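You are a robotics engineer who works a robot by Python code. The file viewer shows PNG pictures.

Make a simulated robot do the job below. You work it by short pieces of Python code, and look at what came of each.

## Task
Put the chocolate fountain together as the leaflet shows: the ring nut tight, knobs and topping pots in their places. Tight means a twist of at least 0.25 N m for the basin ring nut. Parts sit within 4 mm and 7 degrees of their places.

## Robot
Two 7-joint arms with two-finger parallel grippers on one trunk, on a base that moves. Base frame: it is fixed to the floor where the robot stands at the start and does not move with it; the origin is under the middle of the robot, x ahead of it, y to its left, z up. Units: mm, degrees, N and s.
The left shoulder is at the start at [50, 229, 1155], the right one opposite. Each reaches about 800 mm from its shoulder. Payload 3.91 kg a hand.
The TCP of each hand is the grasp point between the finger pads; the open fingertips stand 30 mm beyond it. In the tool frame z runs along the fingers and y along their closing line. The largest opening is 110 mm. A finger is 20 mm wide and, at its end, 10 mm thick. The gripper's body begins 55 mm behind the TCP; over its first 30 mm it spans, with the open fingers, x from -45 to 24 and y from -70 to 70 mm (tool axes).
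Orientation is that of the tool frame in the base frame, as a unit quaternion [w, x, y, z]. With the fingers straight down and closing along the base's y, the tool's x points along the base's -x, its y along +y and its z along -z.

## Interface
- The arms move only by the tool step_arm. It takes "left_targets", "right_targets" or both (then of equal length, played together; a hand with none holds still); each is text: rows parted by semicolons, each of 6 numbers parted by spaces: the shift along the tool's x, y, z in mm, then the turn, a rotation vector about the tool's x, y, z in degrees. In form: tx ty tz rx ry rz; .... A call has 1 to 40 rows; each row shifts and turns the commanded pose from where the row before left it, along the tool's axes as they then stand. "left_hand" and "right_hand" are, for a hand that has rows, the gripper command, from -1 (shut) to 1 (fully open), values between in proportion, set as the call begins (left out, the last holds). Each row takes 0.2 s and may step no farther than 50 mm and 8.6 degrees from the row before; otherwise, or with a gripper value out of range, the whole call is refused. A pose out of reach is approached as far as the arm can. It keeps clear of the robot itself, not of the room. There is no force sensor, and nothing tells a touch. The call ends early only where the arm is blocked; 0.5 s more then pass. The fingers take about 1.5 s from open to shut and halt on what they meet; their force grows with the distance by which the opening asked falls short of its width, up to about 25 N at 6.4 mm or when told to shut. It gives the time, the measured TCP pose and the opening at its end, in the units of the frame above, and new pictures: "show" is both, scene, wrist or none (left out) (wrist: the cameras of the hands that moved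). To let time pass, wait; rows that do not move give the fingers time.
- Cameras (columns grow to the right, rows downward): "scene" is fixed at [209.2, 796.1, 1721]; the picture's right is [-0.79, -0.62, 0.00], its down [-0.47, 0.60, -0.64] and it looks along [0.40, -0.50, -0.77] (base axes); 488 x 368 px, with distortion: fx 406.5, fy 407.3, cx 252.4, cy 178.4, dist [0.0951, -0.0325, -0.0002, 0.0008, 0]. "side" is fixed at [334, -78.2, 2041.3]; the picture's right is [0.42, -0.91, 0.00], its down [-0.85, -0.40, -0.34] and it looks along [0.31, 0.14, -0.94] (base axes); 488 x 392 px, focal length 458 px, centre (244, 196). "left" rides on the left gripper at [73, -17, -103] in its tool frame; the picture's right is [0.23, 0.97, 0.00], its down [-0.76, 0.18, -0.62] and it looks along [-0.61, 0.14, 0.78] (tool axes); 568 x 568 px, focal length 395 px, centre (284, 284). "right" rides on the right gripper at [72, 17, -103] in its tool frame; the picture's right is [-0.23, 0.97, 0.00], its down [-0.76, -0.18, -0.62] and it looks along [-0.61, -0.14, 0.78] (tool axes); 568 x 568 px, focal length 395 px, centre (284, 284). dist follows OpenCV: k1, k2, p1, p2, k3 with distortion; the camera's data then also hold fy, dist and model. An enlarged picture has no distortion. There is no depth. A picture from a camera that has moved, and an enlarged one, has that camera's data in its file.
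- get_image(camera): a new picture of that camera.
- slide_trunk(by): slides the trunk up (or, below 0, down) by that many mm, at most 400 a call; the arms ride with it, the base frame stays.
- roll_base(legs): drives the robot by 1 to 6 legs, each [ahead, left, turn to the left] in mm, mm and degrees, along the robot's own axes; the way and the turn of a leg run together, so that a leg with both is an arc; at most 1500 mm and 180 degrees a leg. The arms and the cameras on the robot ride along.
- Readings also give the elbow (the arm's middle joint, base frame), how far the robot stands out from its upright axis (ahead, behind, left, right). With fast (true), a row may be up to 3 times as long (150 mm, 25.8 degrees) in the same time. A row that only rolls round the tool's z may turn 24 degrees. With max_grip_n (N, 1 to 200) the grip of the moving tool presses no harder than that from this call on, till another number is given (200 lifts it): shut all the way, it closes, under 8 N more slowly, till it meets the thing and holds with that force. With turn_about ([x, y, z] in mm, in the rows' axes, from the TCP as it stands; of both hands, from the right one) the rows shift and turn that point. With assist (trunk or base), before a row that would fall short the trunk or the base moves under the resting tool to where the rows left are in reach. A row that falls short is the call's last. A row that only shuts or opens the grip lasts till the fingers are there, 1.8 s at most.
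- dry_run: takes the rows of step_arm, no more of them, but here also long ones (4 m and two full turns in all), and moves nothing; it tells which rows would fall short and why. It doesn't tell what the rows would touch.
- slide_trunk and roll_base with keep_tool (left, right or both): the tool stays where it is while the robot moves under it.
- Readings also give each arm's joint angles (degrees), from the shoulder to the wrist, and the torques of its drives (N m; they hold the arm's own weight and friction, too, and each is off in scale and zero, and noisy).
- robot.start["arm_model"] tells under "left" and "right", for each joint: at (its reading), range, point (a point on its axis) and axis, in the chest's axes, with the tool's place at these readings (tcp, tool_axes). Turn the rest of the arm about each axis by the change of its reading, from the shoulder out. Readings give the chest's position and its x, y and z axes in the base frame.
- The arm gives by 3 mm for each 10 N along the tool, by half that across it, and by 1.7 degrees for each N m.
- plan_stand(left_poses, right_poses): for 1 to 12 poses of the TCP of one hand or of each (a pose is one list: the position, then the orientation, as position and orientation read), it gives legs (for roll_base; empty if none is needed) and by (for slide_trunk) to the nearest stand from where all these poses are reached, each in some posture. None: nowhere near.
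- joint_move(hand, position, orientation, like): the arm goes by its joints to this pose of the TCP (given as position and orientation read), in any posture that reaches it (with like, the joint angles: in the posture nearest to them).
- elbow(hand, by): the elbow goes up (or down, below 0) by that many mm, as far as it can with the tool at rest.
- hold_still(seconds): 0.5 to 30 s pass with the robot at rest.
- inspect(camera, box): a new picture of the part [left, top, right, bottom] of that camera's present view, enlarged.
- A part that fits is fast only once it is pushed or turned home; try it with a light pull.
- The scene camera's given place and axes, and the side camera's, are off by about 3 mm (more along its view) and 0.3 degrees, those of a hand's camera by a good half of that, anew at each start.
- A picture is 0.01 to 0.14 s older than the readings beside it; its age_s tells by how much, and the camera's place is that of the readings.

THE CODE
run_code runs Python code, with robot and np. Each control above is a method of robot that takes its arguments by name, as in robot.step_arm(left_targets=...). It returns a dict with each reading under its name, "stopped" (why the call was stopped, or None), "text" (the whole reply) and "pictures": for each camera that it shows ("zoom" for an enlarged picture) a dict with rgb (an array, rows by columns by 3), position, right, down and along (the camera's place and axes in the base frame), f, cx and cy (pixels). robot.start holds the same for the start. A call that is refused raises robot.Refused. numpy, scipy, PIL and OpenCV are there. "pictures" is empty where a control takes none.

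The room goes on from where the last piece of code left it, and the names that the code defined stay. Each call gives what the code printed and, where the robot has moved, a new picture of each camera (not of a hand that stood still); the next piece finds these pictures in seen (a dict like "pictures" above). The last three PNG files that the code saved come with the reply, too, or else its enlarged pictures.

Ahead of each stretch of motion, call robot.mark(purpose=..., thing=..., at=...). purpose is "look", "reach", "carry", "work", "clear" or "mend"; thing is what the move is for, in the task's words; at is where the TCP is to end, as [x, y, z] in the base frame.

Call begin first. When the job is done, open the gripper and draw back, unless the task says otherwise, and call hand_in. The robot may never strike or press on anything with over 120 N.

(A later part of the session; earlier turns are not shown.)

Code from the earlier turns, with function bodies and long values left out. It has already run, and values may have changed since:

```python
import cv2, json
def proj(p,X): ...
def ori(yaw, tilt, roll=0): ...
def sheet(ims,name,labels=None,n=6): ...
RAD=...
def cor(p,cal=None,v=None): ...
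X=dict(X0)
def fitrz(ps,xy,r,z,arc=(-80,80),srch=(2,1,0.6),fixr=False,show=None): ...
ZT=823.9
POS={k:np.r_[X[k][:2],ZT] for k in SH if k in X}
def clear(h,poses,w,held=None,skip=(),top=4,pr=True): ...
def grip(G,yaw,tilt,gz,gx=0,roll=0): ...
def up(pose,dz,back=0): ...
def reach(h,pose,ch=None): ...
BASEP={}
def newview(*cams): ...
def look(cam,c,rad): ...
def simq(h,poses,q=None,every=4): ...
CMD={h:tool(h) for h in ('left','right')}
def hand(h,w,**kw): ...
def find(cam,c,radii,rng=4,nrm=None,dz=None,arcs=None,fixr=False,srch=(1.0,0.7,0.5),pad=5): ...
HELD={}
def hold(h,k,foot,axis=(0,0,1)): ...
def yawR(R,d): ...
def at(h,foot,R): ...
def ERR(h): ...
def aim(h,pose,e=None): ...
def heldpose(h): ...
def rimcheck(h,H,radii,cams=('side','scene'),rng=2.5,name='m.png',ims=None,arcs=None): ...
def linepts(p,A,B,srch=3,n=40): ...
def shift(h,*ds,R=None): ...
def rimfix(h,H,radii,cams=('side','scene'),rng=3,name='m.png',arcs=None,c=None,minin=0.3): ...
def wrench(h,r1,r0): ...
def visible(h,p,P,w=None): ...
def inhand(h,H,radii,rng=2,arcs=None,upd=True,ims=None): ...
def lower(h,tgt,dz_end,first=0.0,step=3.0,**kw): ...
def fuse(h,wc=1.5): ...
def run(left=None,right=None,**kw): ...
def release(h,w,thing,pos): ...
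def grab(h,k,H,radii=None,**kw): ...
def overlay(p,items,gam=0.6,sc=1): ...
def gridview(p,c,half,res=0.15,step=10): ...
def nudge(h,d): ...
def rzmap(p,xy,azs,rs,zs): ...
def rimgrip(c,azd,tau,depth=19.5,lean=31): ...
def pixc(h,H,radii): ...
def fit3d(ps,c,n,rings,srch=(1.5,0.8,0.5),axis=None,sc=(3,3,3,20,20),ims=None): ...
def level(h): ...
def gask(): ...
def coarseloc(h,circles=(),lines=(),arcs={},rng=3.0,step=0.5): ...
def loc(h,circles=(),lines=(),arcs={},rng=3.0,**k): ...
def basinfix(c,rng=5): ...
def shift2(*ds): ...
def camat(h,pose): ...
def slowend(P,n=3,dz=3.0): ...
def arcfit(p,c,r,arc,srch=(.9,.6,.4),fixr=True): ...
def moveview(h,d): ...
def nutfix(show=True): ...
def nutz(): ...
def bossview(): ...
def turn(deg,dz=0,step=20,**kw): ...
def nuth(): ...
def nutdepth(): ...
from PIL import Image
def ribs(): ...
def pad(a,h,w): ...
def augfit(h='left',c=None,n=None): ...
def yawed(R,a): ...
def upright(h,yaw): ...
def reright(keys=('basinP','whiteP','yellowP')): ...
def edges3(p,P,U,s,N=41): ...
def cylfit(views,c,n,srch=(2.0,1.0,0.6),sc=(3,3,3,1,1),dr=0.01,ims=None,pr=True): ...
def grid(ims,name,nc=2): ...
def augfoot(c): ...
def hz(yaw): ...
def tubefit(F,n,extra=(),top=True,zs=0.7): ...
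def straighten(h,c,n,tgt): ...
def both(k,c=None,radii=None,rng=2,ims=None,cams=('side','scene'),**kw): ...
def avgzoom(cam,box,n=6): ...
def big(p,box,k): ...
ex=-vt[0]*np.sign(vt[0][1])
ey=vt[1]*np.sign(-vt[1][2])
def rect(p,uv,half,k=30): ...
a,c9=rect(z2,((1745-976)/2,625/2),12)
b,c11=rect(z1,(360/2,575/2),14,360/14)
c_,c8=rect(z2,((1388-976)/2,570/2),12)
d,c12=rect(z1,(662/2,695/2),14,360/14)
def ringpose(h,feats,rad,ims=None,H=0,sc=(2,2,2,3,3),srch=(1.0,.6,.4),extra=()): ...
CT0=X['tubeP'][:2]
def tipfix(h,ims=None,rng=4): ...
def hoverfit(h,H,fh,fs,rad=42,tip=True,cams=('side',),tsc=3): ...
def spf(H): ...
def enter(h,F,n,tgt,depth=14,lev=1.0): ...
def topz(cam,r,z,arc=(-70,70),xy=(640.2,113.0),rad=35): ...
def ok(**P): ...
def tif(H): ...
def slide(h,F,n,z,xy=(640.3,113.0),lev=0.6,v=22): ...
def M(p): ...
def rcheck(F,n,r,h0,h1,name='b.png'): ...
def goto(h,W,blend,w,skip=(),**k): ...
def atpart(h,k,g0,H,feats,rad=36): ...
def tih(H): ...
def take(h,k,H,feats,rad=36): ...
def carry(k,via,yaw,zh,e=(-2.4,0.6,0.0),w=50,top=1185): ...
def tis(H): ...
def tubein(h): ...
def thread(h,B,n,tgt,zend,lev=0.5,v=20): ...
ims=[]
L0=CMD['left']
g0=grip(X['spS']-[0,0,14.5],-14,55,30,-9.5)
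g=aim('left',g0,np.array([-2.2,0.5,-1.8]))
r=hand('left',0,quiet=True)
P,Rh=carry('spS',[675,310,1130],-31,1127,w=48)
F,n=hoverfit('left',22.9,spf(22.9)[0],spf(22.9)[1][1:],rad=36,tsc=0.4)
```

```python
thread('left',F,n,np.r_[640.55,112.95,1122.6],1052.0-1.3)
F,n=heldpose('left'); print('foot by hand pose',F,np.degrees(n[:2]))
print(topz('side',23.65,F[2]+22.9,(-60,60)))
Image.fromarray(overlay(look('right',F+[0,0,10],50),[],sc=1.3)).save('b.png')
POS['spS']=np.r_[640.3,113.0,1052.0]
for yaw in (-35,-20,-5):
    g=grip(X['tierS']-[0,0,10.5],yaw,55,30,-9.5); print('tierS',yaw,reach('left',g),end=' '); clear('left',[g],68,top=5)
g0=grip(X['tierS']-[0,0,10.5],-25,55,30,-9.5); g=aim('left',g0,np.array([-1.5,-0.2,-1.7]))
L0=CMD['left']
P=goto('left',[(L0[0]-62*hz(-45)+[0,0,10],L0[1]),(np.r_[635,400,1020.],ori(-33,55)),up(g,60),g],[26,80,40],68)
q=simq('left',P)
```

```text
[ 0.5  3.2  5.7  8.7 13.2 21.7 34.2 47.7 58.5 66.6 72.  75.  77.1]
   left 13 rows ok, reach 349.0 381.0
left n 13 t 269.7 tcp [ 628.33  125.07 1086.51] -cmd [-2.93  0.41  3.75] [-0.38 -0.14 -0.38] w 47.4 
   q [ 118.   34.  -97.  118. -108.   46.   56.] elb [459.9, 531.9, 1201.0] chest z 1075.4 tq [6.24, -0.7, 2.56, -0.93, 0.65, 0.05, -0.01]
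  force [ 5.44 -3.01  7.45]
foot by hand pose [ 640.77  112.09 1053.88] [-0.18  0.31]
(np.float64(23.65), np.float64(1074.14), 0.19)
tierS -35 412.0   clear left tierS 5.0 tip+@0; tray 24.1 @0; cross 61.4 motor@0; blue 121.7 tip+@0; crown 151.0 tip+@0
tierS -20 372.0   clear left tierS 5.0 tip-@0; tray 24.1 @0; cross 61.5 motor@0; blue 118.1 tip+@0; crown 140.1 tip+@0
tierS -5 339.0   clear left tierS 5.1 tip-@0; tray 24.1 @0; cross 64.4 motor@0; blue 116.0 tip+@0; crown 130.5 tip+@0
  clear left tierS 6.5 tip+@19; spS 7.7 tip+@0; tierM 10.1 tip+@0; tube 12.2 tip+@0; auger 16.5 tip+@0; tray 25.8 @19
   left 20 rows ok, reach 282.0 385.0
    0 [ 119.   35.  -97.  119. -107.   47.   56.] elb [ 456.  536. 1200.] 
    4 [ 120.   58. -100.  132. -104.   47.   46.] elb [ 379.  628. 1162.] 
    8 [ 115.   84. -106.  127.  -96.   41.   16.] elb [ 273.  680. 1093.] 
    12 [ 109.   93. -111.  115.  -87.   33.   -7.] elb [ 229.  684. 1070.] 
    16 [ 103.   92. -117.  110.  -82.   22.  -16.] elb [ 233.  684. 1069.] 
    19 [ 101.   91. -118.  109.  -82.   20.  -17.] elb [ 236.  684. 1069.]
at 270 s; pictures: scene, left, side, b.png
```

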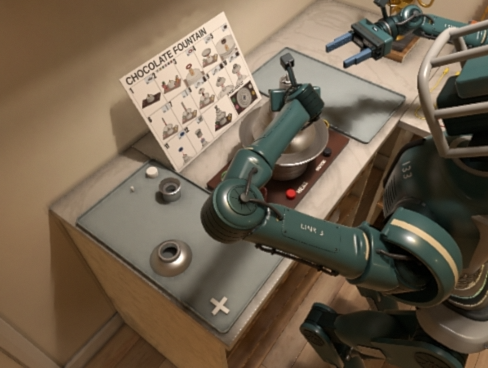

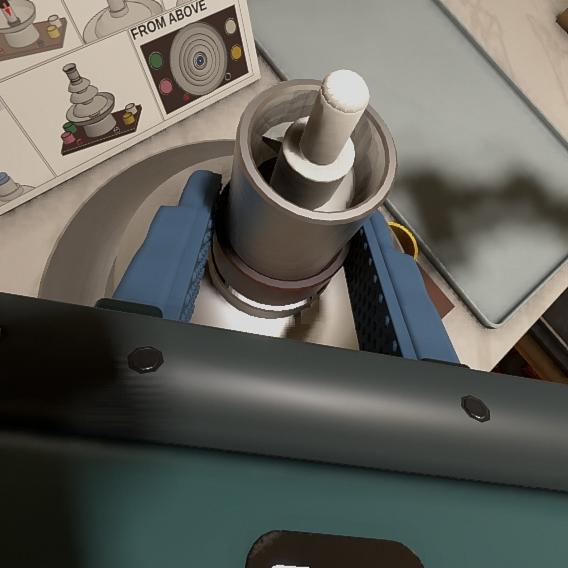

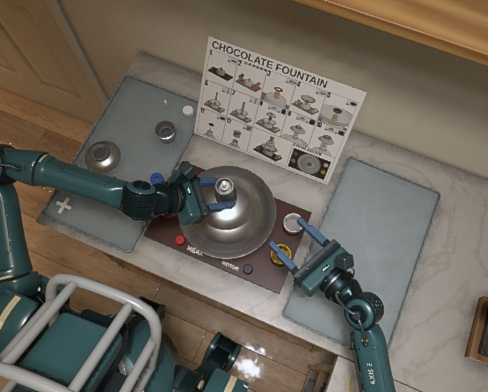

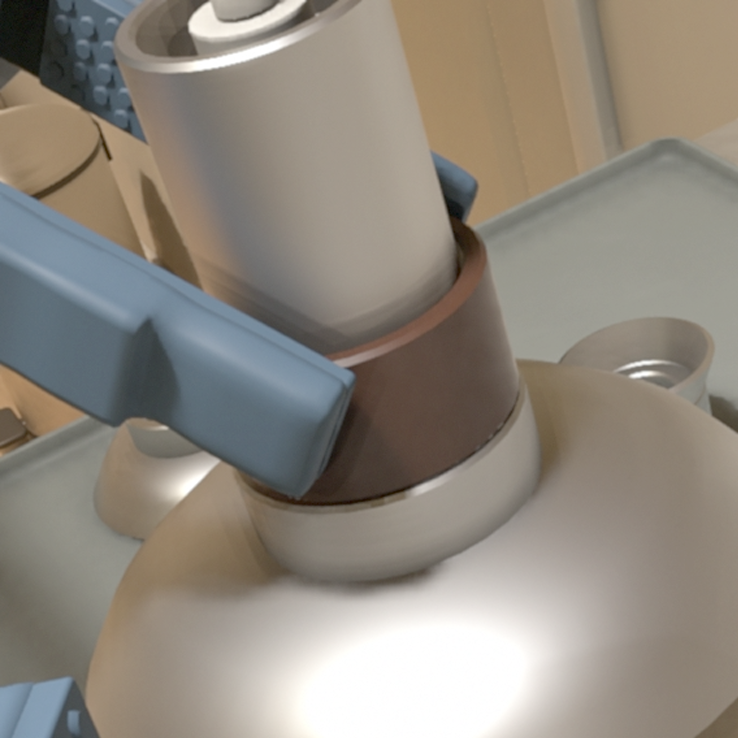

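```python
robot.mark(purpose='clear',thing='short spacer',at=P[2][0].round(0).tolist())
hand('left',68,quiet=True); HELD.pop('left')
robot.mark(purpose='reach',thing='small tier',at=g[0].round(0).tolist())
run(left=P); newview('side','scene')
atpart('left','tierS',g0,35.05,tih(35.05))
print('short spacer top',topz('side',23.65,1075,(-60,60)),topz('scene',23.65,1075,(-70,70)))
```

```text
left n 20 t 275.0 tcp [654.49 542.31 874.11] -cmd [-1.14 -0.32 -0.43] [-0.14  0.25 -0.43] w 68.6 
   q [  96.   91. -113.  109.  -80.   20.  -18.] elb [238.0, 683.6, 1069.4] chest z 1073.4 tq [5.28, -0.42, 5.87, 0.29, 0.08, -0.79, 0.0]
   cyl [671.32 534.42 823.85] tilt [-0.01  0.01] dr 0.00 sd [0.11 0.1  0.29 0.05 0.05] | 40/-0.07/0.07 40/0.03/0.05 40/0.14/0.18 25/-0.09/0.09
   hand - wanted [ 0.51 -0.19  0.72] in tool [ 0.9  -0.04  0.04] err [-0.99 -0.39 -0.98]
short spacer top (np.float64(23.65), np.float64(1075.75), 0.19) (np.float64(23.65), np.float64(1076.59), 0.17)
at 275 s; pictures: scene, left, side, a.png
```

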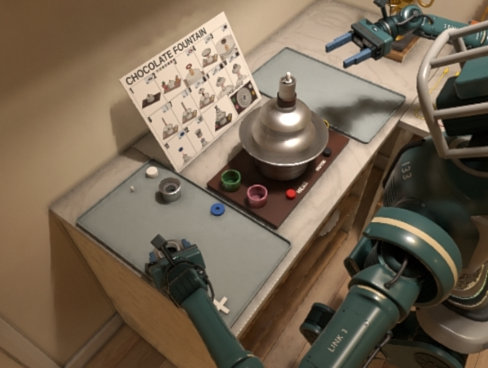

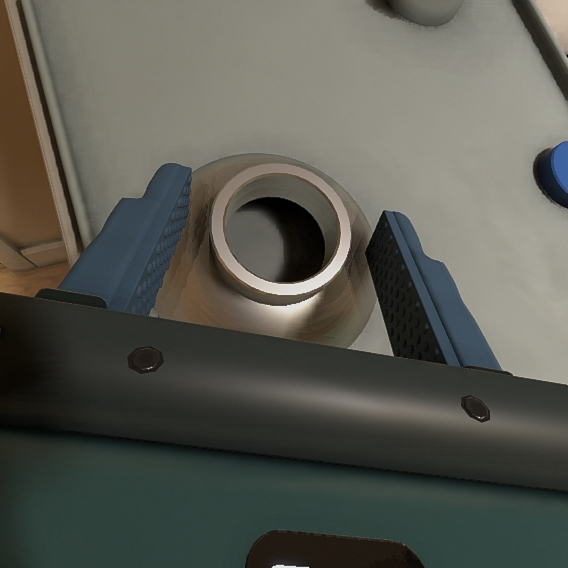

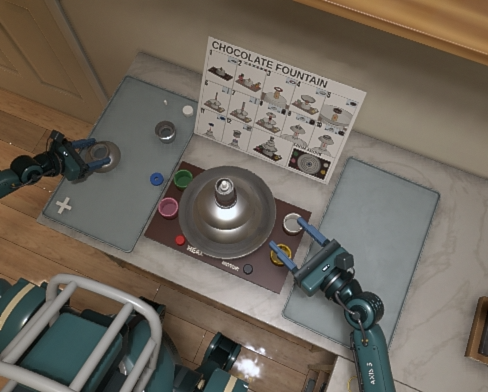

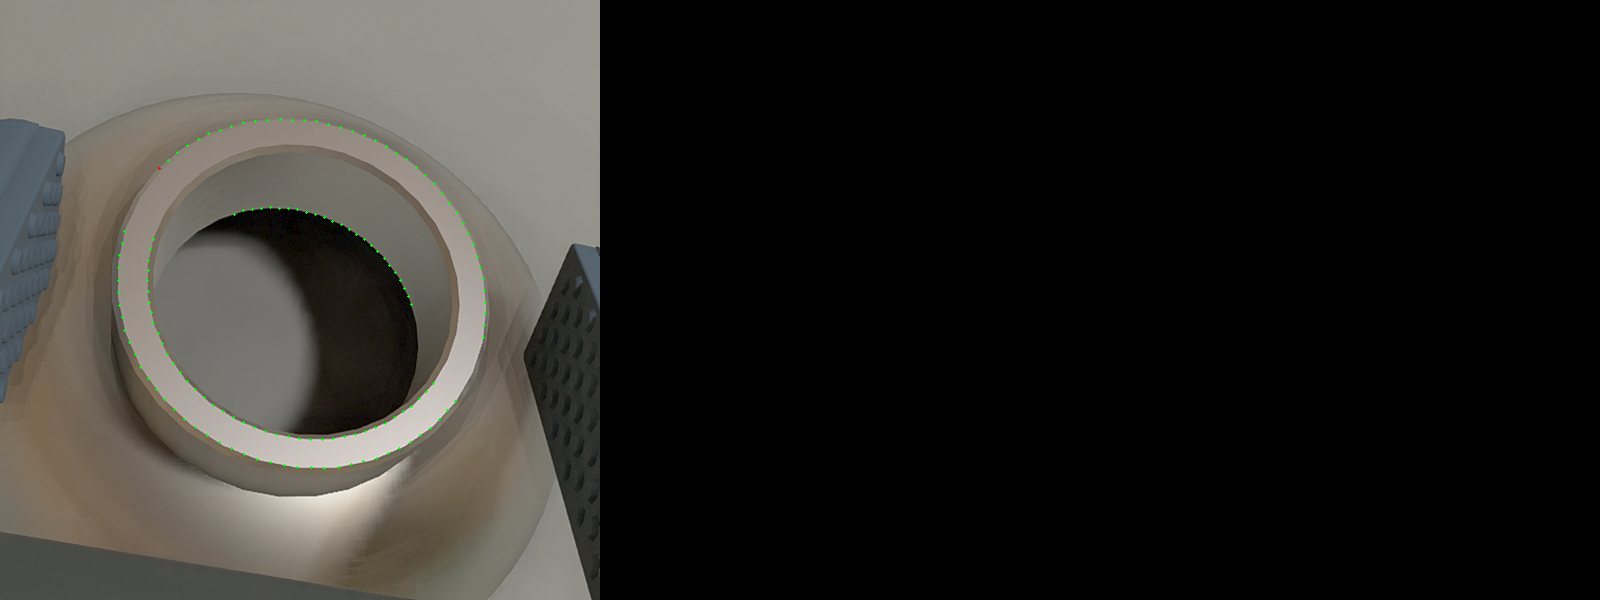

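```python
r=hand('left',0,quiet=True); print(r['left_grip_width']); assert 48<r['left_grip_width']<53
take('left','tierS',35.05,tih(35.05))
P,Rh=carry('tierS',[660,360,1135],-20,1122.6+4.5-16.5,e=(-2.7,0.6,0.3))
robot.mark(purpose='carry',thing='small tier',at=at('left',np.r_[CT0,1075.7-16.5],Rh)[0].round(0).tolist())
run(left=P); newview('side','scene','right')
F,n=heldpose('left'); print('foot by hand pose',F,np.degrees(n[:2]))
F,n=hoverfit('left',35.05,tih(35.05),tis(35.05),rad=36,tsc=0.4); tb=tubein('left'); print('bore foot',F+16.5*n)
```

```text
51.4
   cyl [671.51 534.04 823.45] tilt [-0.01  0.01] dr 0.00 sd [0.12 0.1  0.29 0.05 0.05] | 39/-0.06/0.06 40/0.05/0.06 38/0.20/0.22 25/-0.06/0.06
held ('tierS', array([-30.21,  -0.06,  44.03]), array([ 0.82,  0.  , -0.58]))
  clear left auger 33.5 held@15; tray 33.7 @0; tube 47.5 held@13; cross 68.6 motor@0; spS 94.7 held@13; blue 107.8 held@0
[array([673., 535., 832.]), array([673., 535., 849.]), array([672., 531., 875.]), array([671., 518., 908.]), array([670., 493., 944.]), array([668., 468., 980.]), array([ 666.,  443., 1015.]), array([ 664.,  418., 1051.]), array([ 662.,  390., 1084.]), array([ 660.,  357., 1112.]), array([ 657.,  319., 1135.]), array([ 654.,  278., 1150.]), array([ 652.,  235., 1160.]), array([ 649.,  193., 1169.]), array([ 646.,  155., 1176.]), array([ 644.,  124., 1172.]), array([ 643.,  113., 1150.]), array([ 643.,  112., 1132.]), array([ 643.,  112., 1120.]), array([ 643.,  112., 1114.]), array([ 643.,  112., 1112.]), array([ 643.,  112., 1110.])]
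   left 22 rows ok, reach 345.0 412.0
left n 22 t 280.7 tcp [ 627.84  126.63 1159.81] -cmd [-2.12  0.94 -0.55] [-0.13 -0.09 -0.51] w 51.4 
   q [123.  33. -90. 111. -93.  53.  45.] elb [449.9, 525.4, 1224.0] chest z 1075.5 tq [10.03, 0.54, 5.47, -3.83, -0.67, -0.8, -0.04]
foot by hand pose [ 640.84  113.16 1109.8 ] [-0.09  0.13]
   tip: view moved [-0.32 -0.48  0.  ] r [4.88] 0.79
   cyl [ 640.77  112.22 1109.1 ] tilt [-0.3  0.5] dr 0.00 sd [0.19 0.24 0.33 0.27 0.27] | 40/-0.04/0.04 40/0.02/0.03 39/0.10/0.11 24/-0.11/0.12
   in tool moved [-0.28  0.13  0.81] tilt [-0.22  0.37]
   cyl [ 640.66  112.51 1109.1 ] tilt [-0.3   0.49] dr -0.00 sd [0.14 0.13 0.3  0.05 0.05] | 34/0.02/0.10 25/-0.04/0.09
   along the tip ray -0.43 left over [-0.14  0.05 -0.04]
  foot [ 640.61  112.41 1109.47] tilt [-0.3  0.5] err [-2.6   0.64 -0.18]
   tube in the hand camera [ 639.84  113.58 1123.  ] 0.97
bore foot [ 640.52  112.55 1125.97]
at 281 s; pictures: scene, left, side, a.png
```

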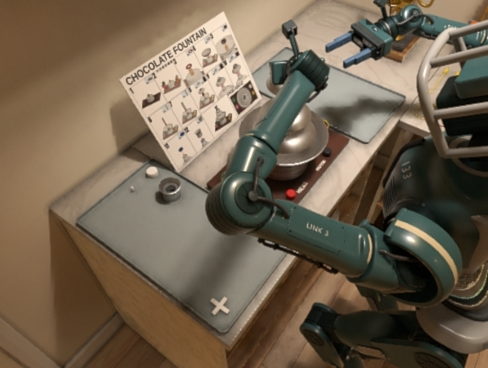

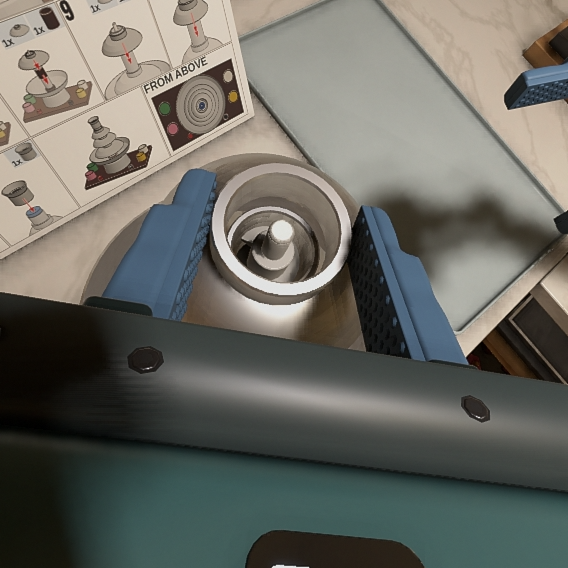

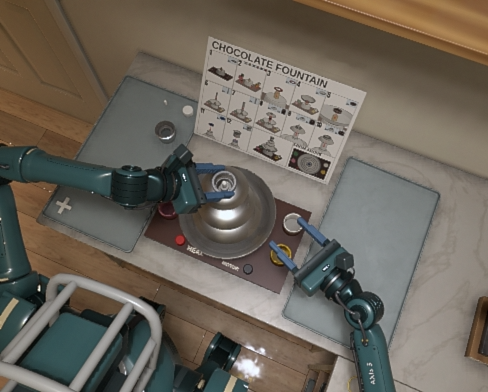

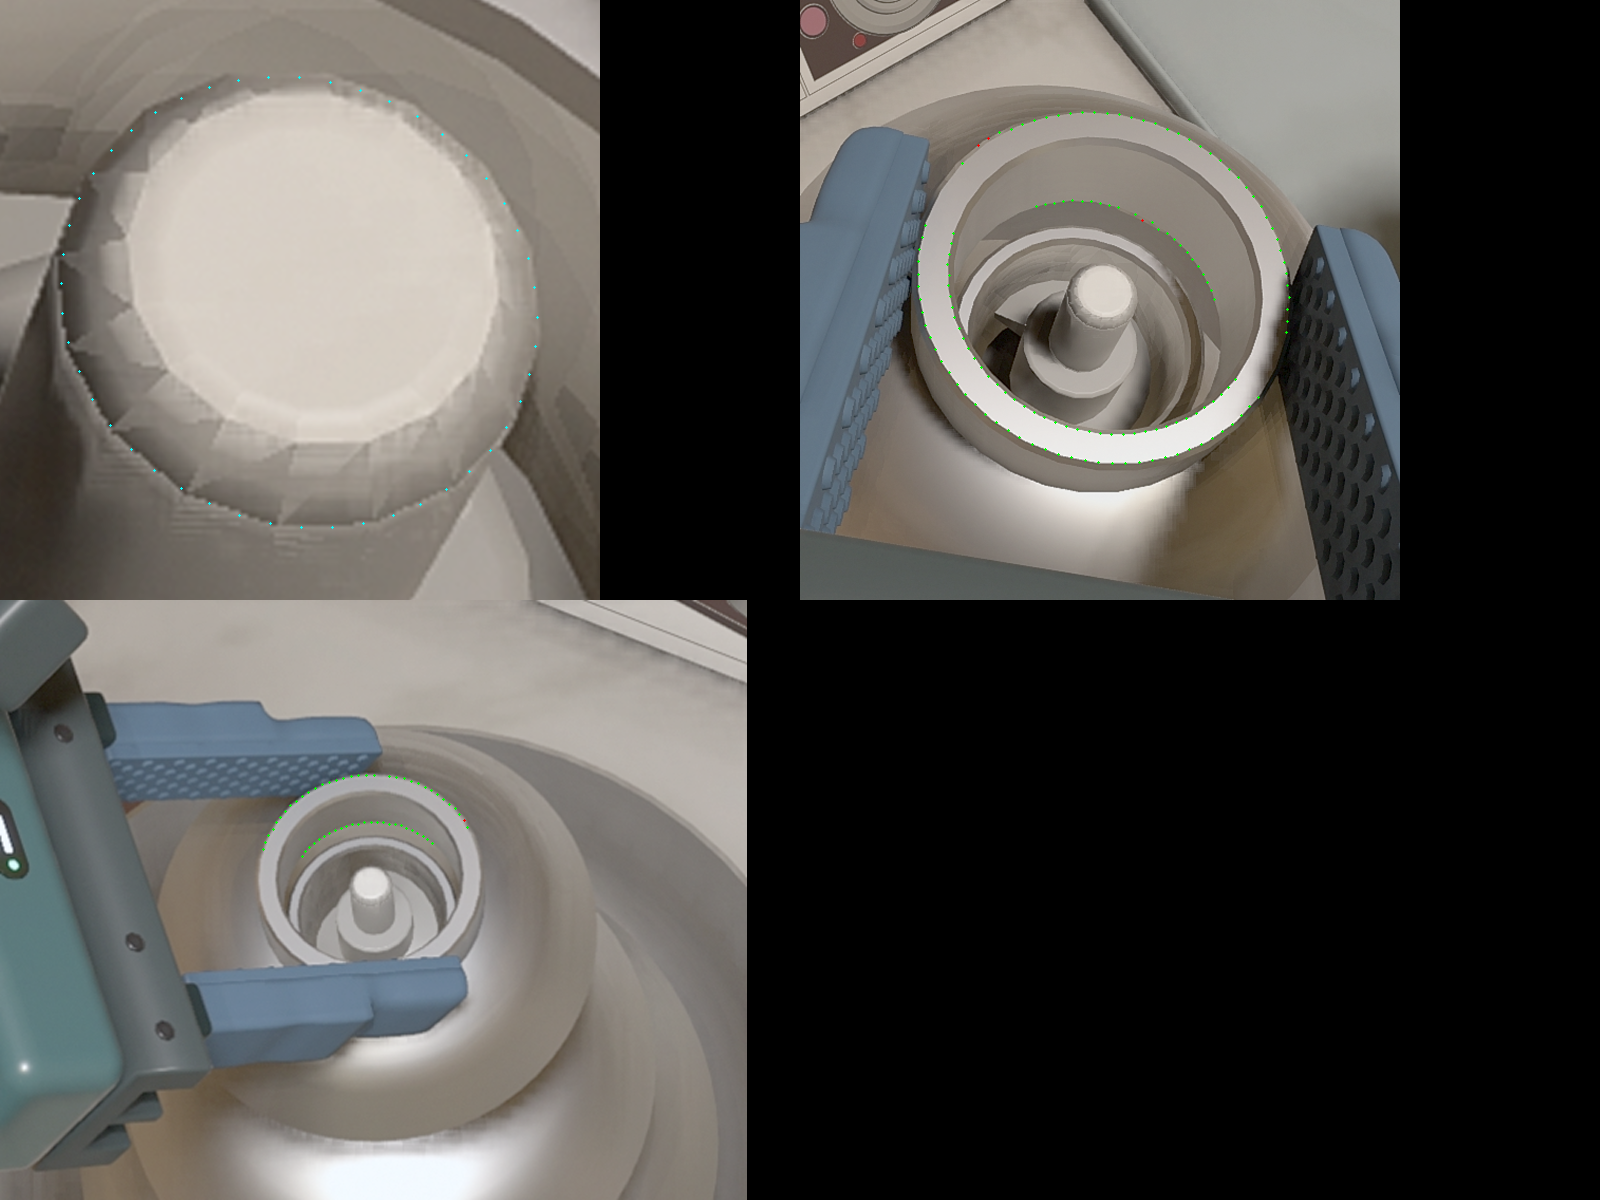

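```python
thread('left',F+16.5*n,n,np.r_[640.05,113.45,1122.6],1075.7-0.9,lev=0.4)
F,n=heldpose('left'); print('foot by hand pose',F,np.degrees(n[:2]))
print(topz('side',25.2,F[2]+35,(-60,60)))
Image.fromarray(overlay(look('right',F+[0,0,20],60),[],sc=1.3)).save('b.png')
POS['tierS']=np.r_[640.3,113.0,1059.3]
ims=[]; c=both('blue',ims=ims); c2=both('crown',ims=ims); grid([pad(i,380,380) for i in ims],'m.png',4); print(X['blue'],RAD['blue'],X['crown'],RAD['crown'])
```

```text
[ 0.5  1.4  3.9  6.9 11.4 19.9 31.1 39.6 45.4 48.8 51.2]
   left 11 rows ok, reach 358.0 381.0
left n 11 t 283.2 tcp [ 626.82  126.01 1110.69] -cmd [-2.74 -0.47  1.42] [-0.06  0.07 -0.4 ] w 51.4 
   q [ 120.   34.  -94.  116. -102.   49.   51.] elb [457.2, 531.3, 1205.1] chest z 1075.0 tq [9.14, -0.78, 4.61, -2.6, -0.18, -0.42, 0.02]
  force [ 2.3  -0.93  2.92]
foot by hand pose [ 639.86  112.34 1059.85] [-0.03  0.23]
(np.float64(25.2), np.float64(1093.14), 0.12)
   blue side [675.   357.14 831.43] [ 5.57 18.97] 0.52
   blue scene [675.97 355.01 831.43] [ 5.58 19.07] 0.19
   crown side [809.53 396.31 864.22] [26.87 29.79] 0.65
   crown scene [809.64 395.41 864.22] [26.38 29.79] 0.60
   tri (array([809.05, 395.88, 865.19]), array([0.08, 0.08]))
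[674.98 357.02 831.43] [5.5, 18.95] [809.4  396.27 864.22] [26.2, 29.3]
at 283 s; pictures: scene, left, side, b.png, m.png
```

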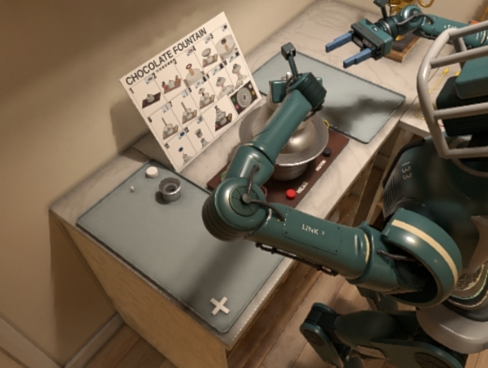

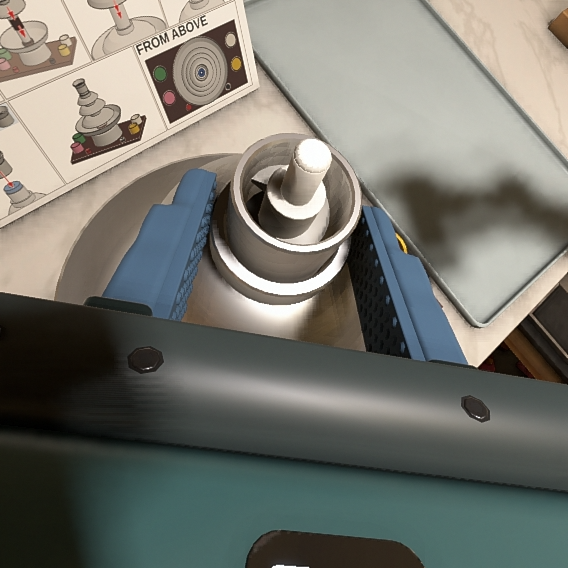

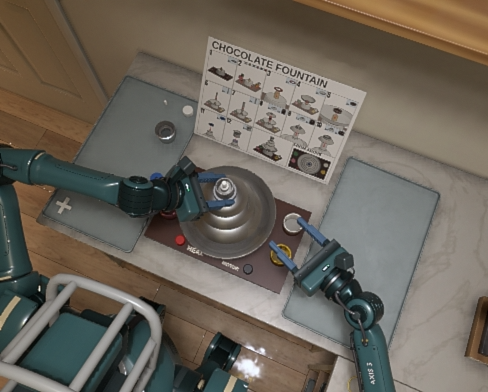

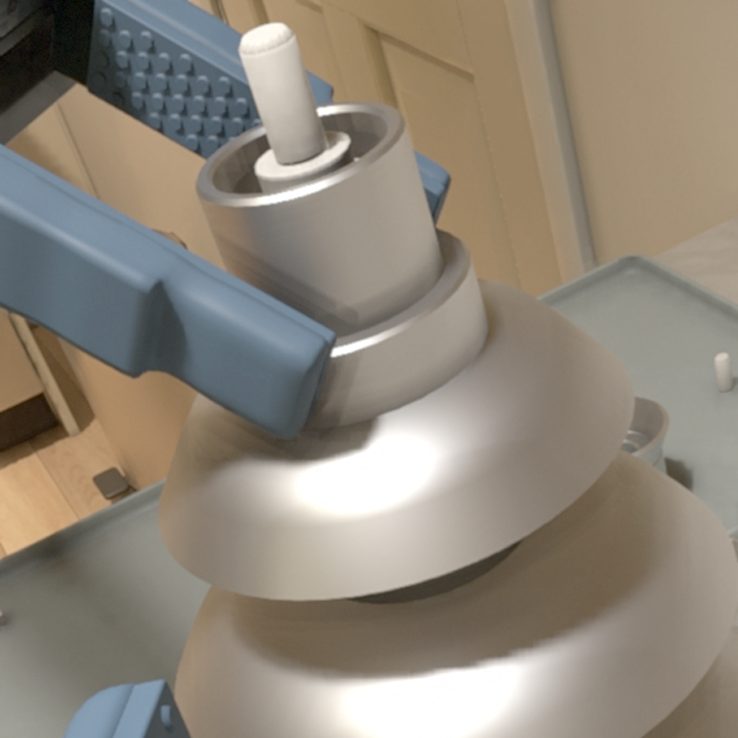

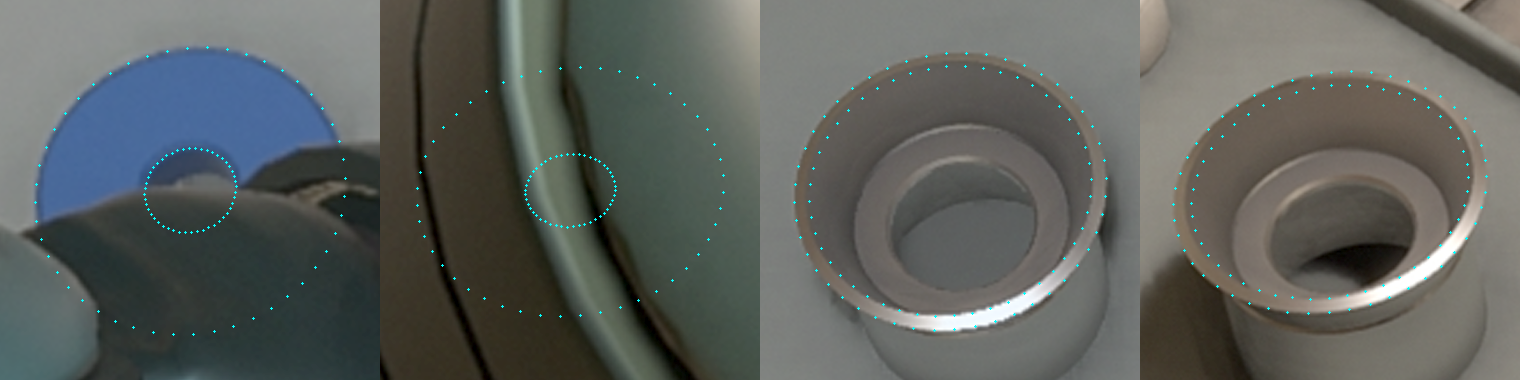

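```python
p=look('side',np.r_[700,345,826],60); im=overlay(p,[(X['blue'],19)],sc=2)
for y in (315,320,325,330):
    for x in np.arange(660,780,10):
        u=proj(p,np.r_[x,y,ZT+6])[0]*2; cv2.circle(im,(int(u[0]),int(u[1])),1,(255,0,0) if y%10==0 else (255,255,0),-1)
Image.fromarray(im).save('a.png')
for yaw in (-45,-55,-65):
    g=grip(np.r_[X['blue'][:2],ZT+1.5],yaw,55,30,-9.5); print('blue',yaw,reach('left',g),end=' '); clear('left',[g],52,top=5)
    print('     lowest y of the fingertips',min((g[0]+g[1]@[x,s*36,z])[1] for x in (-10,10) for s in (1,-1) for z in (20,30) if (g[0]+g[1]@[x,s*36,z])[2]<ZT+12))
```

```text
blue -45 365.0   clear left tray 1.1 @0; blue 7.0 tip+@0; plate 13.0 tip+@0; green 33.8 tip+@0; pink 44.5 fing+@0
     lowest y of the fingertips 331.7668283315144
blue -55 392.0   clear left tray 1.1 @0; blue 7.0 tip-@0; plate 16.5 tip+@0; green 39.8 tip+@0; pink 44.8 tip+@0
     lowest y of the fingertips 336.6060540069526
blue -65 420.0   clear left tray 1.1 @0; blue 7.0 tip-@0; plate 21.0 tip+@0; green 44.6 tip+@0; pink 45.2 tip+@0
     lowest y of the fingertips 342.06554353309144
at 283 s; pictures: a.png
```

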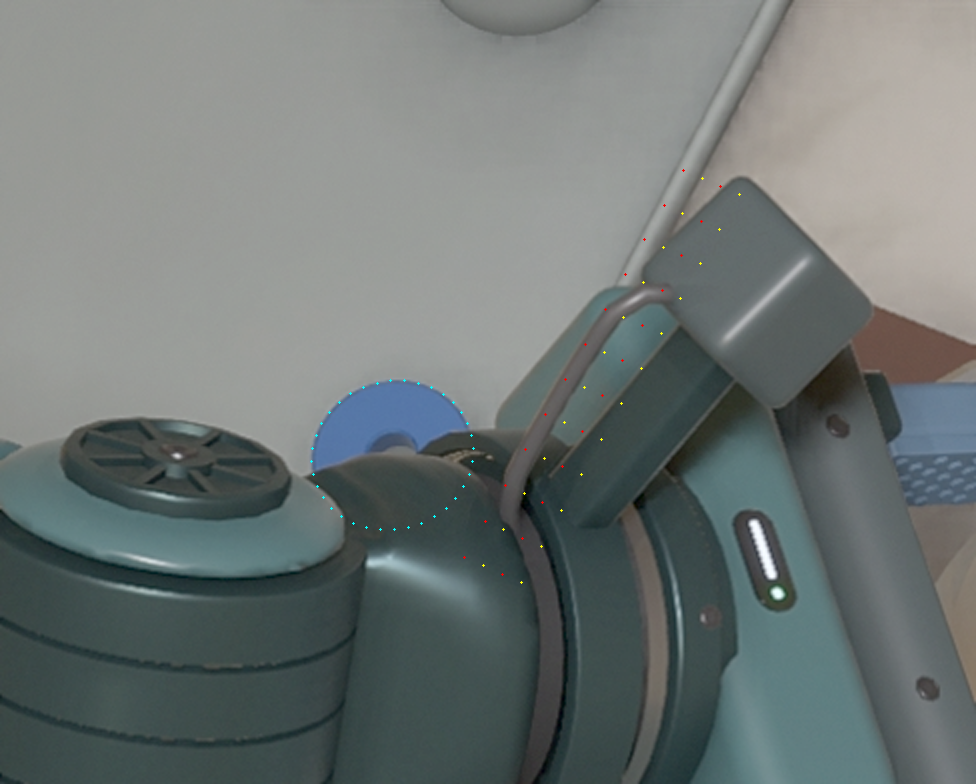

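```python
g0=grip(np.r_[X['blue'][:2],ZT+1.2],-65,55,30,-9.5); g=aim('left',up(g0,2.0),np.array([-1.2,0.0,-1.3]))
L0=CMD['left']
P=goto('left',[(L0[0]-62*hz(-45)+[0,0,10],L0[1]),(np.r_[630,330,1040.],ori(-58,55)),up(g,70),g],[26,70,45],52,skip=('tierS','tube','spS'))
clear('left',P[:5],66); q=simq('left',P)
robot.mark(purpose='clear',thing='small tier',at=P[2][0].round(0).tolist())
hand('left',66,quiet=True); HELD.pop('left')
k=3; print([np.round(p[0]) for p in P[:5]])
run(left=P[:k],quiet=True) if False else None
```

```text
clear left tray 4.1 @17; blue 6.0 tip+@17; auger 8.5 tip+@0; plate 21.4 tip+@17; tierM 34.0 tip-@0; tube 40.4 mount+@0
   left 18 rows ok, reach 306.0 421.0
  clear left tierS 5.2 tip+@0; tube 11.1 tip+@0; spS 13.5 tip+@0; auger 15.5 tip+@0
    0 [ 120.   35.  -94.  117. -101.   50.   51.] elb [ 452.  536. 1206.] 
    4 [116.  59. -94. 127. -88.  45.  25.] elb [ 379.  630. 1150.] 
    8 [ 98.  73. -95. 113. -60.  41. -33.] elb [ 330.  664. 1088.] 
    12 [ 84.  70. -96. 103. -49.  38. -58.] elb [ 344.  659. 1061.] 
    16 [ 79.  69. -97. 101. -47.  34. -64.] elb [ 350.  655. 1048.] 
    17 [ 79.  69. -97. 100. -47.  34. -65.] elb [ 350.  655. 1047.] 
[array([ 624.,  132., 1111.]), array([ 611.,  145., 1114.]), array([ 593.,  168., 1116.]), array([ 595.,  204., 1103.]), array([ 605.,  242., 1084.])]
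at 284 s; pictures: scene, left, side
```

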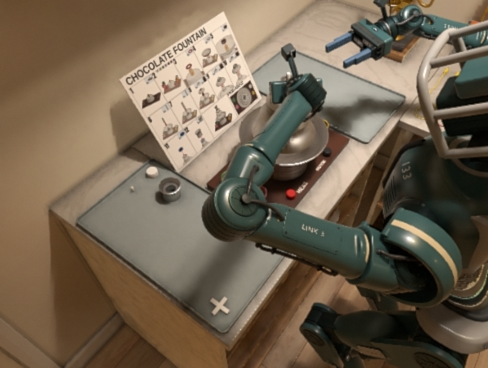

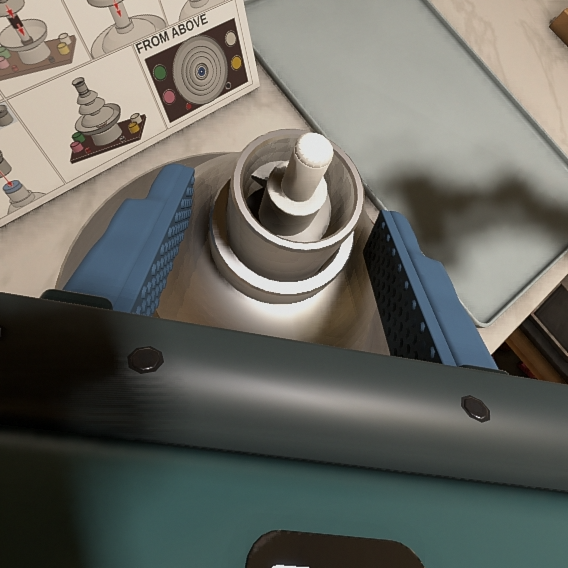

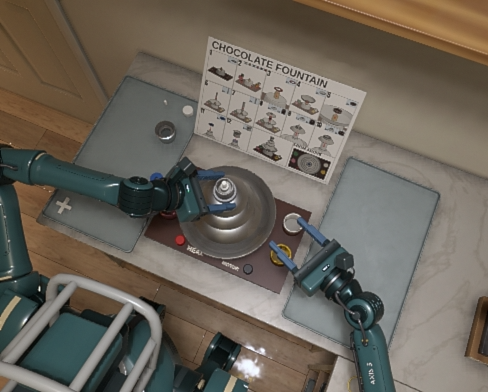

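```python
robot.mark(purpose='reach',thing='blue bearing',at=g[0].round(0).tolist())
run(left=P,wl=59); newview('side','scene')
f=find('left',X['blue'],RAD['blue'],4); print(f['c']-X['blue'],f['r'],f['inl'])
p=look('left',X['blue'],28); Image.fromarray(overlay(p,[(f['c'],19),(f['c'],5.5)],sc=1.6)).save('b.png')
ims=[]; c=both('blue',ims=ims); TT=both('tubeP',ims=ims,rng=2); TP=both('tip',c=X['augtipP'],radii=[4.3],ims=ims,rng=2,pad=8); grid([pad(i,380,380) for i in ims],'m.png',3)
print('small tier collar',topz('side',25.2,1094,(-60,60)),topz('scene',25.2,1094,(-70,70)))
```

```text
left n 18 t 287.7 tcp [664.78 374.61 852.24] -cmd [-3.31  0.25 -0.56] [-0.12  0.37 -0.06] w 59.1 
   q [ 77.  69. -95. 101. -47.  34. -65.] elb [346.3, 658.4, 1046.3] chest z 1076.4 tq [8.9, 1.57, 5.87, 0.39, 0.6, -0.47, -0.04]
[-0.17 -0.78  0.  ] [ 5.6  18.97] 0.8708333333333333
   blue side [675.04 357.18 831.43] [ 5.47 18.97] 0.84
   blue scene [674.95 356.95 831.43] [ 5.44 18.95] 0.70
   tri (array([674.91, 357.07, 831.66]), array([0.07, 0.07]))
   tubeP side [ 639.19  112.28 1122.6 ] [17.37 19.22] 0.93
   tubeP scene [ 638.41  114.56 1122.6 ] [16.37 19.88] 0.77
   tri (array([ 639.69,  112.61, 1120.91]), array([0.06, 0.06]))
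   tip side [ 640.28  112.6  1139.8 ] [4.45] 0.93
   tip scene [ 640.52  112.36 1139.8 ] [4.29] 0.75
   tri (array([ 640.3 ,  112.59, 1139.98]), array([0.08, 0.08]))
small tier collar (np.float64(25.2), np.float64(1092.34), 0.04) (np.float64(25.2), np.float64(1094.47), 0.17)
at 288 s; pictures: scene, left, side, b.png, m.png
```

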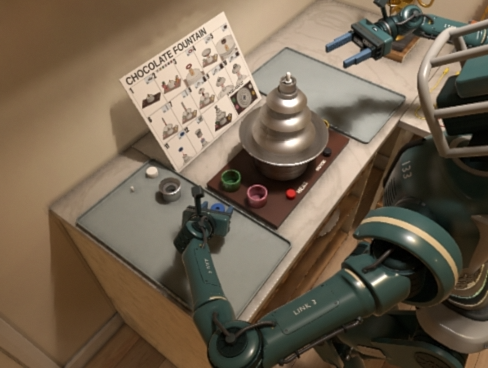

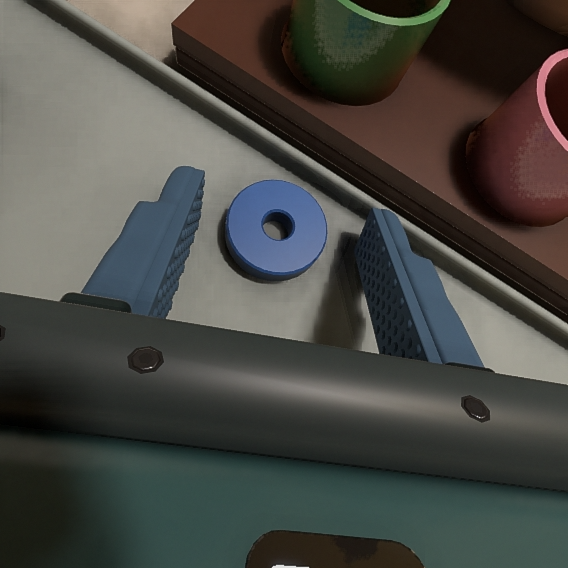

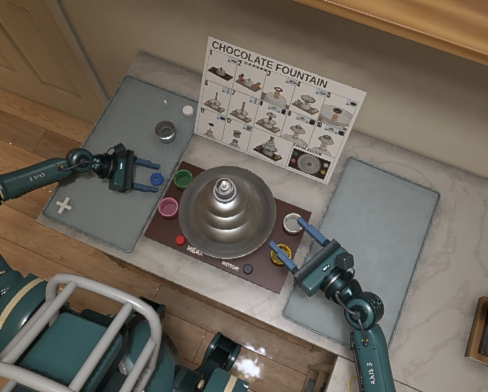

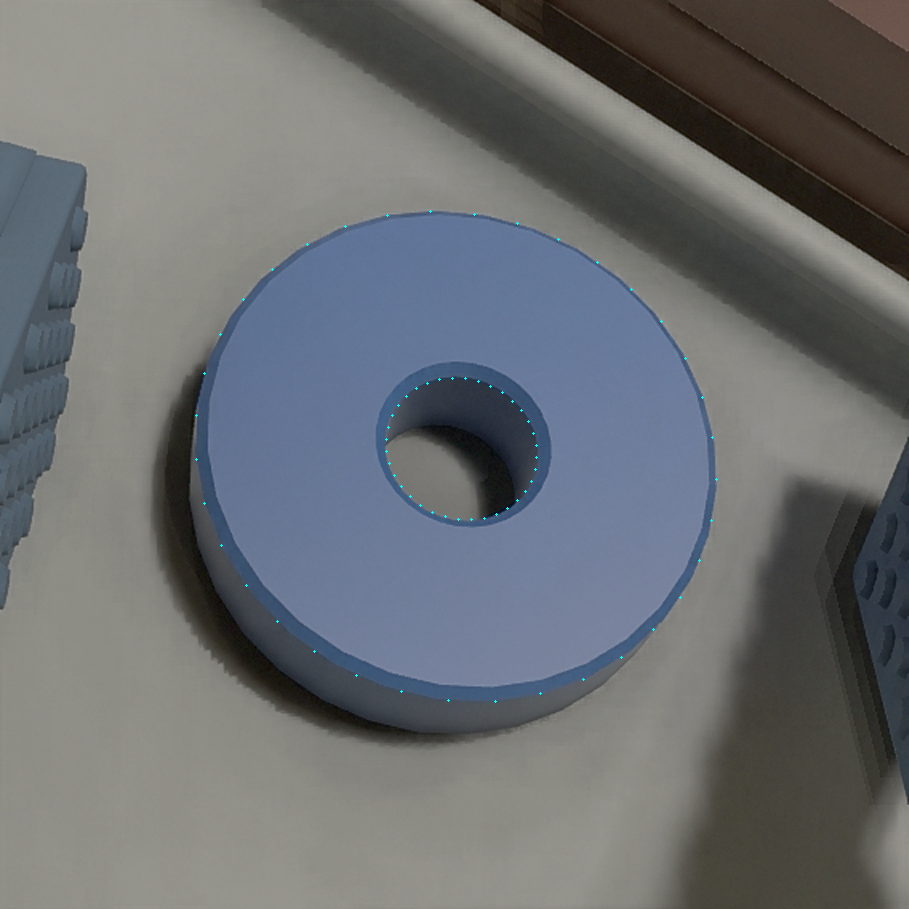

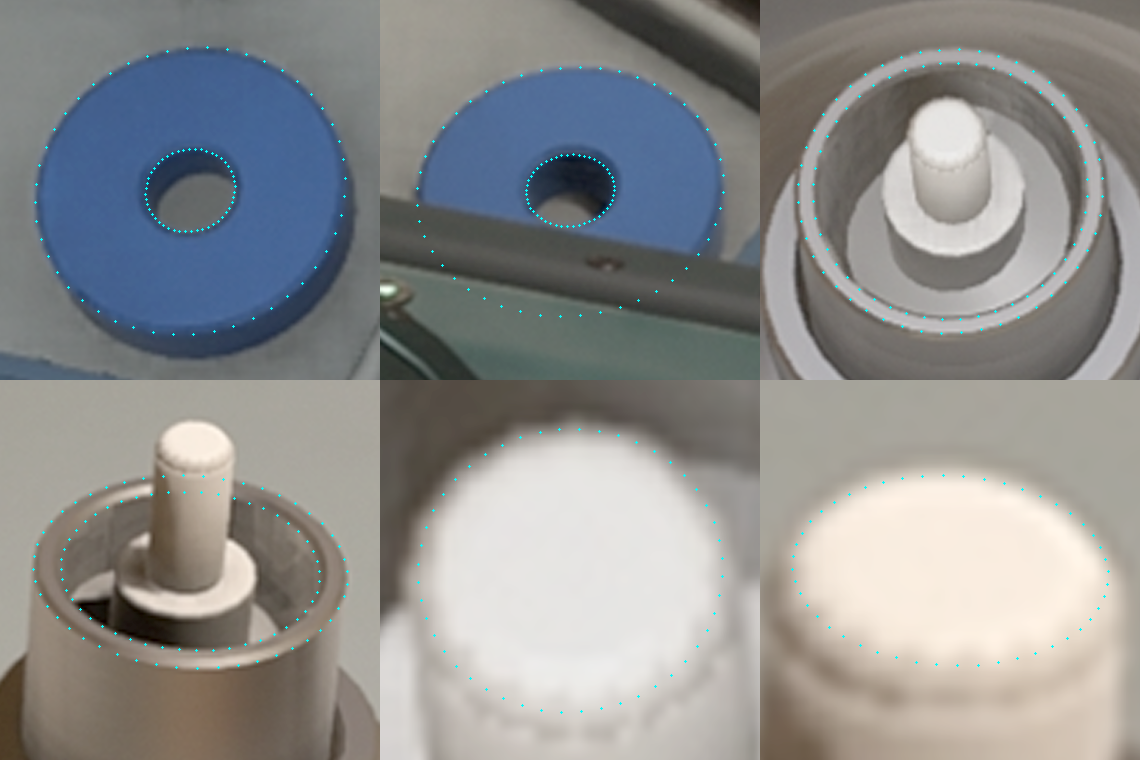

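```python
newview('right'); fuse('right')
def leafpic(c,half,k,cam='right',n=4):
    ps=[look(cam,c,half*1.2) for i in range(n)]; q=ps[0]; rgb=np.mean([p['rgb'] for p in ps],0).astype(np.float32)
    g=np.arange(-half,half,1/k); P=c+g[None,:,None]*ex+g[:,None,None]*ey; w=proj(q,P.reshape(-1,3)).reshape(len(g),len(g),2).astype(np.float32)-0.5
    a=cv2.remap(rgb,w[...,0],w[...,1],cv2.INTER_LANCZOS4); lo,hi=np.percentile(a,[0.5,99.5]); return (np.clip((a-lo)/(hi-lo),0,1)*255).astype(np.uint8)[:720,:720]
LP=[leafpic(c,14,360/14) for c in (c9,c11,c8,c12)]
grid(LP,'a.png')
```

```text
Traceback (most recent call last):
  File "code169", line 6, in <module>
    LP=[leafpic(c,14,360/14) for c in (c9,c11,c8,c12)]
        ~~~~~~~^^^^^^^^^^^^^
  File "code169", line 3, in leafpic
    ps=[look(cam,c,half*1.2) for i in range(n)]; q=ps[0]; rgb=np.mean([p['rgb'] for p in ps],0).astype(np.float32)
                                                                       ~^^^^^^^
TypeError: 'NoneType' object is not subscriptable
at 288 s; pictures: none, as the robot has not moved
```

```python
q=cor(BASEP['right']); print([np.round(proj(q,c)[0]) for c in (c9,c11,c8,c12)])
c7=c8-ex*0+(c11-c12)*1.0
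LP=[leafpic(c,14,360/14) for c in (c11,c8,c12,c7) if look('right',c,17) is not None]
grid(LP,'a.png')
```

```text
[array([584., 153.]), array([378., 173.]), array([503., 142.]), array([414., 197.])]
at 288 s; pictures: a.png
```

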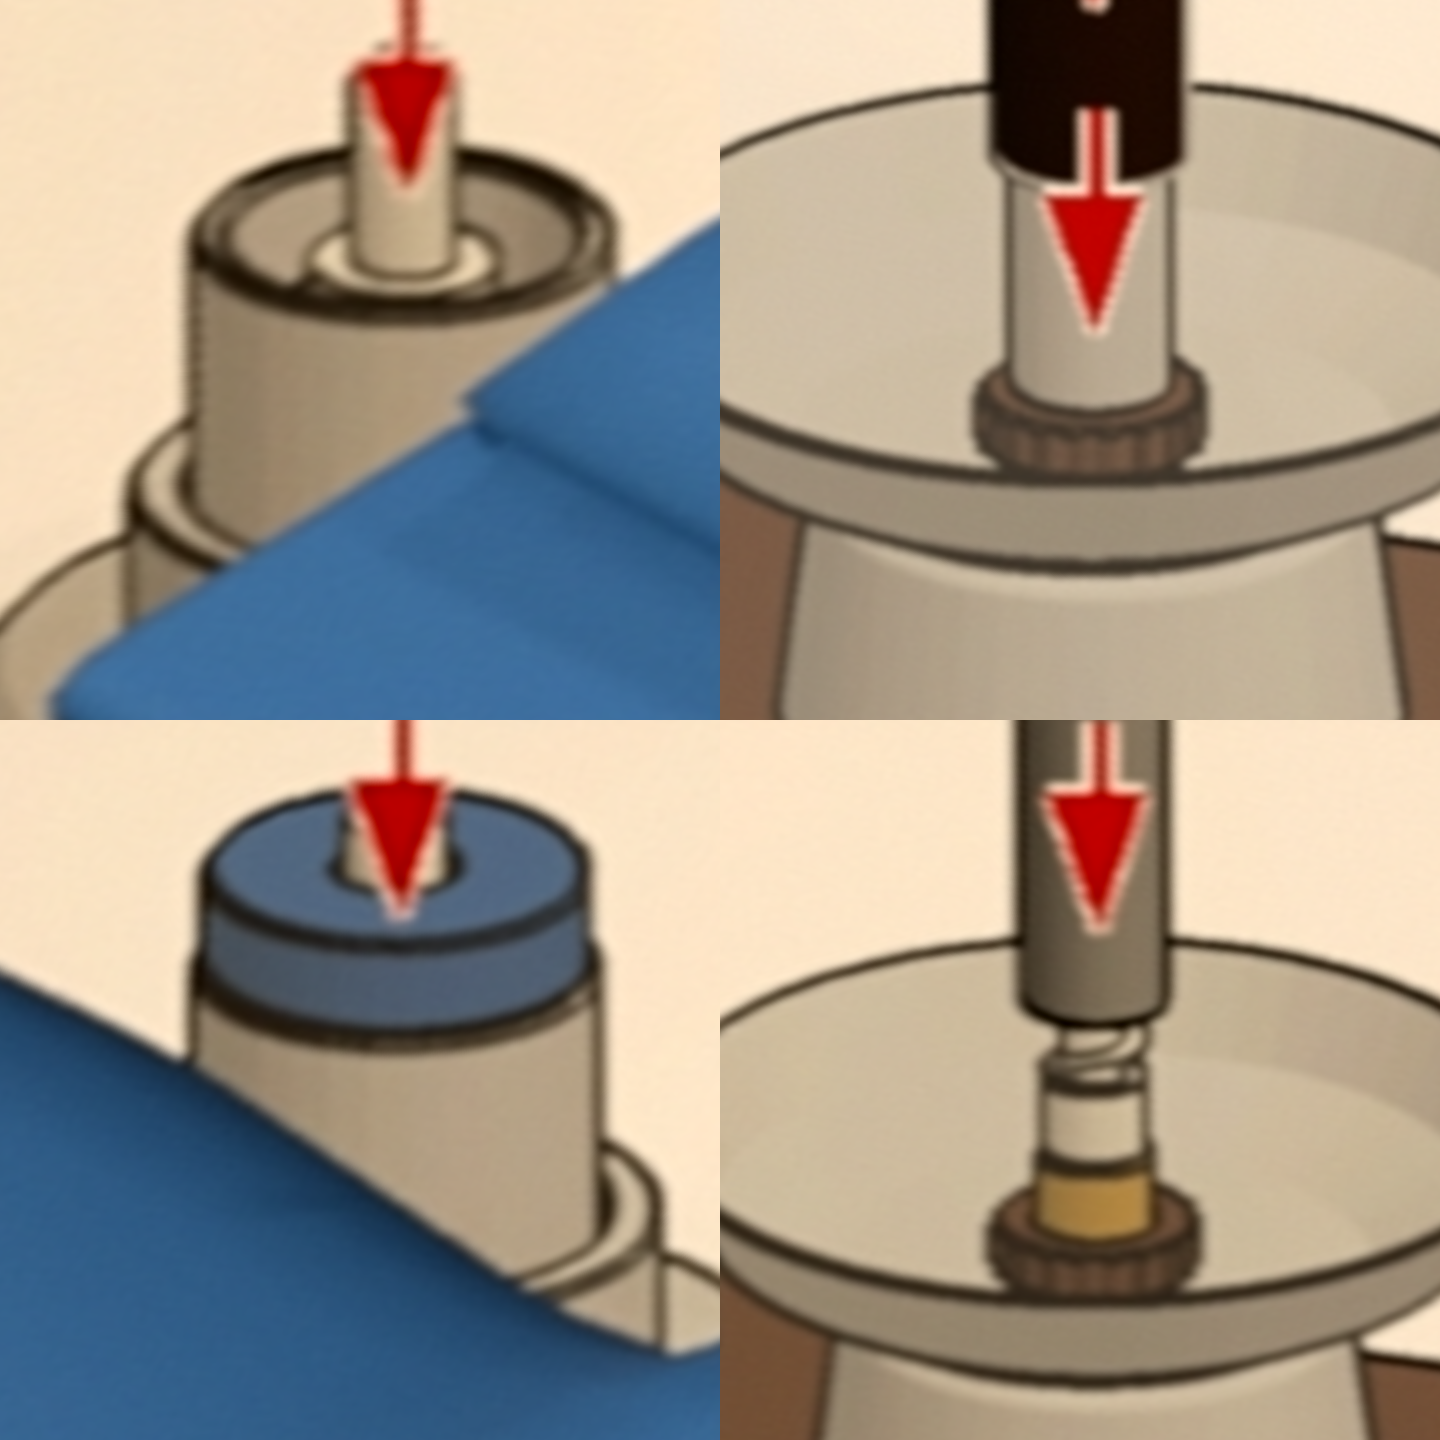

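```python
import json,glob
fs=sorted(glob.glob('pics/*_zoom.json'),key=lambda s:int(s[5:].split('_')[0]))
cand=[]
for f in fs:
    i=int(f[5:].split('_')[0])
    if 1180<i<1250:
        j=json.load(open(f)); pos=np.array(j['position'])
        if abs(pos[1]+190)<60 and pos[2]<1200 and j['f']<1500 and j['f']>1200: cand.append((i,j['f']))
print(cand)
ims=[]
c=both('tierS',c=np.r_[640,113,1093.7],radii=[25.2],ims=ims,rng=1.5,arcs=[[(130,330)]])
V=[(look(cam,np.r_[640,113,1108],30),[('ring',25.2,0,(-80,80)),('ring',19.2,27.2,(-180,180))]) for cam in ('side','scene')]
im2=[]; cylfit([(v[0],v[1][:1]) for v in V],np.r_[640,113,1093.7],[0,0,1],sc=(3,3,3,.01,.01),srch=(1,.6,.4),ims=im2)
p=look('right',np.r_[640,113,1115],38); Image.fromarray(overlay(p,[],sc=1.6)).save('b.png')
xy=np.r_[639.7,112.6]
o,_=cylfit([(p,[('sil',20,-20,-3)])],np.r_[xy,1121],[0,0,1],sc=(3,.01,.01,.01,.01),srch=(2,1,.5)); xy=o[:2]
print('right view: tube top',fitrz([p],xy,20,1120.4,arc=(-60,60),srch=(.7,.4),fixr=True),fitrz([p],xy,19.2,1121.2,arc=(120,150),srch=(1,.4),fixr=True),'collar',fitrz([p],xy,25.2,1093.7,arc=(-60,60),srch=(.7,.4),fixr=True),'hub',fitrz([p],xy+[.6,0],9,1120,arc=(-60,60),srch=(.7,.4),fixr=True))
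```

```text
[]
   tierS side [ 639.77  112.78 1093.7 ] [25.28] 1.00
   tierS scene [ 639.55  110.83 1093.7 ] [25.53] 0.61
   tri (array([ 638.95,  112.38, 1095.15]), array([0.34, 0.34]))
   cyl [ 639.46  112.56 1094.48] tilt [-0. -0.] dr -0.00 sd [0.12 0.1  0.14 0.01 0.01] | 40/0.03/0.06 26/-0.01/0.10
   cyl [ 639.77  112.6  1121.  ] tilt [-0. -0.] dr -0.00 sd [0.07 0.01 0.01 0.01 0.01] | 30/-0.05/0.05 30/-0.36/0.36
right view: tube top (np.float64(20.0), np.float64(1120.4), 0.0) (np.float64(19.2), np.float64(1121.42), 0.13) collar (np.float64(25.2), np.float64(1094.06), 0.07) hub (np.float64(9.0), np.float64(1120.0), 0.0)
at 288 s; pictures: b.png
```

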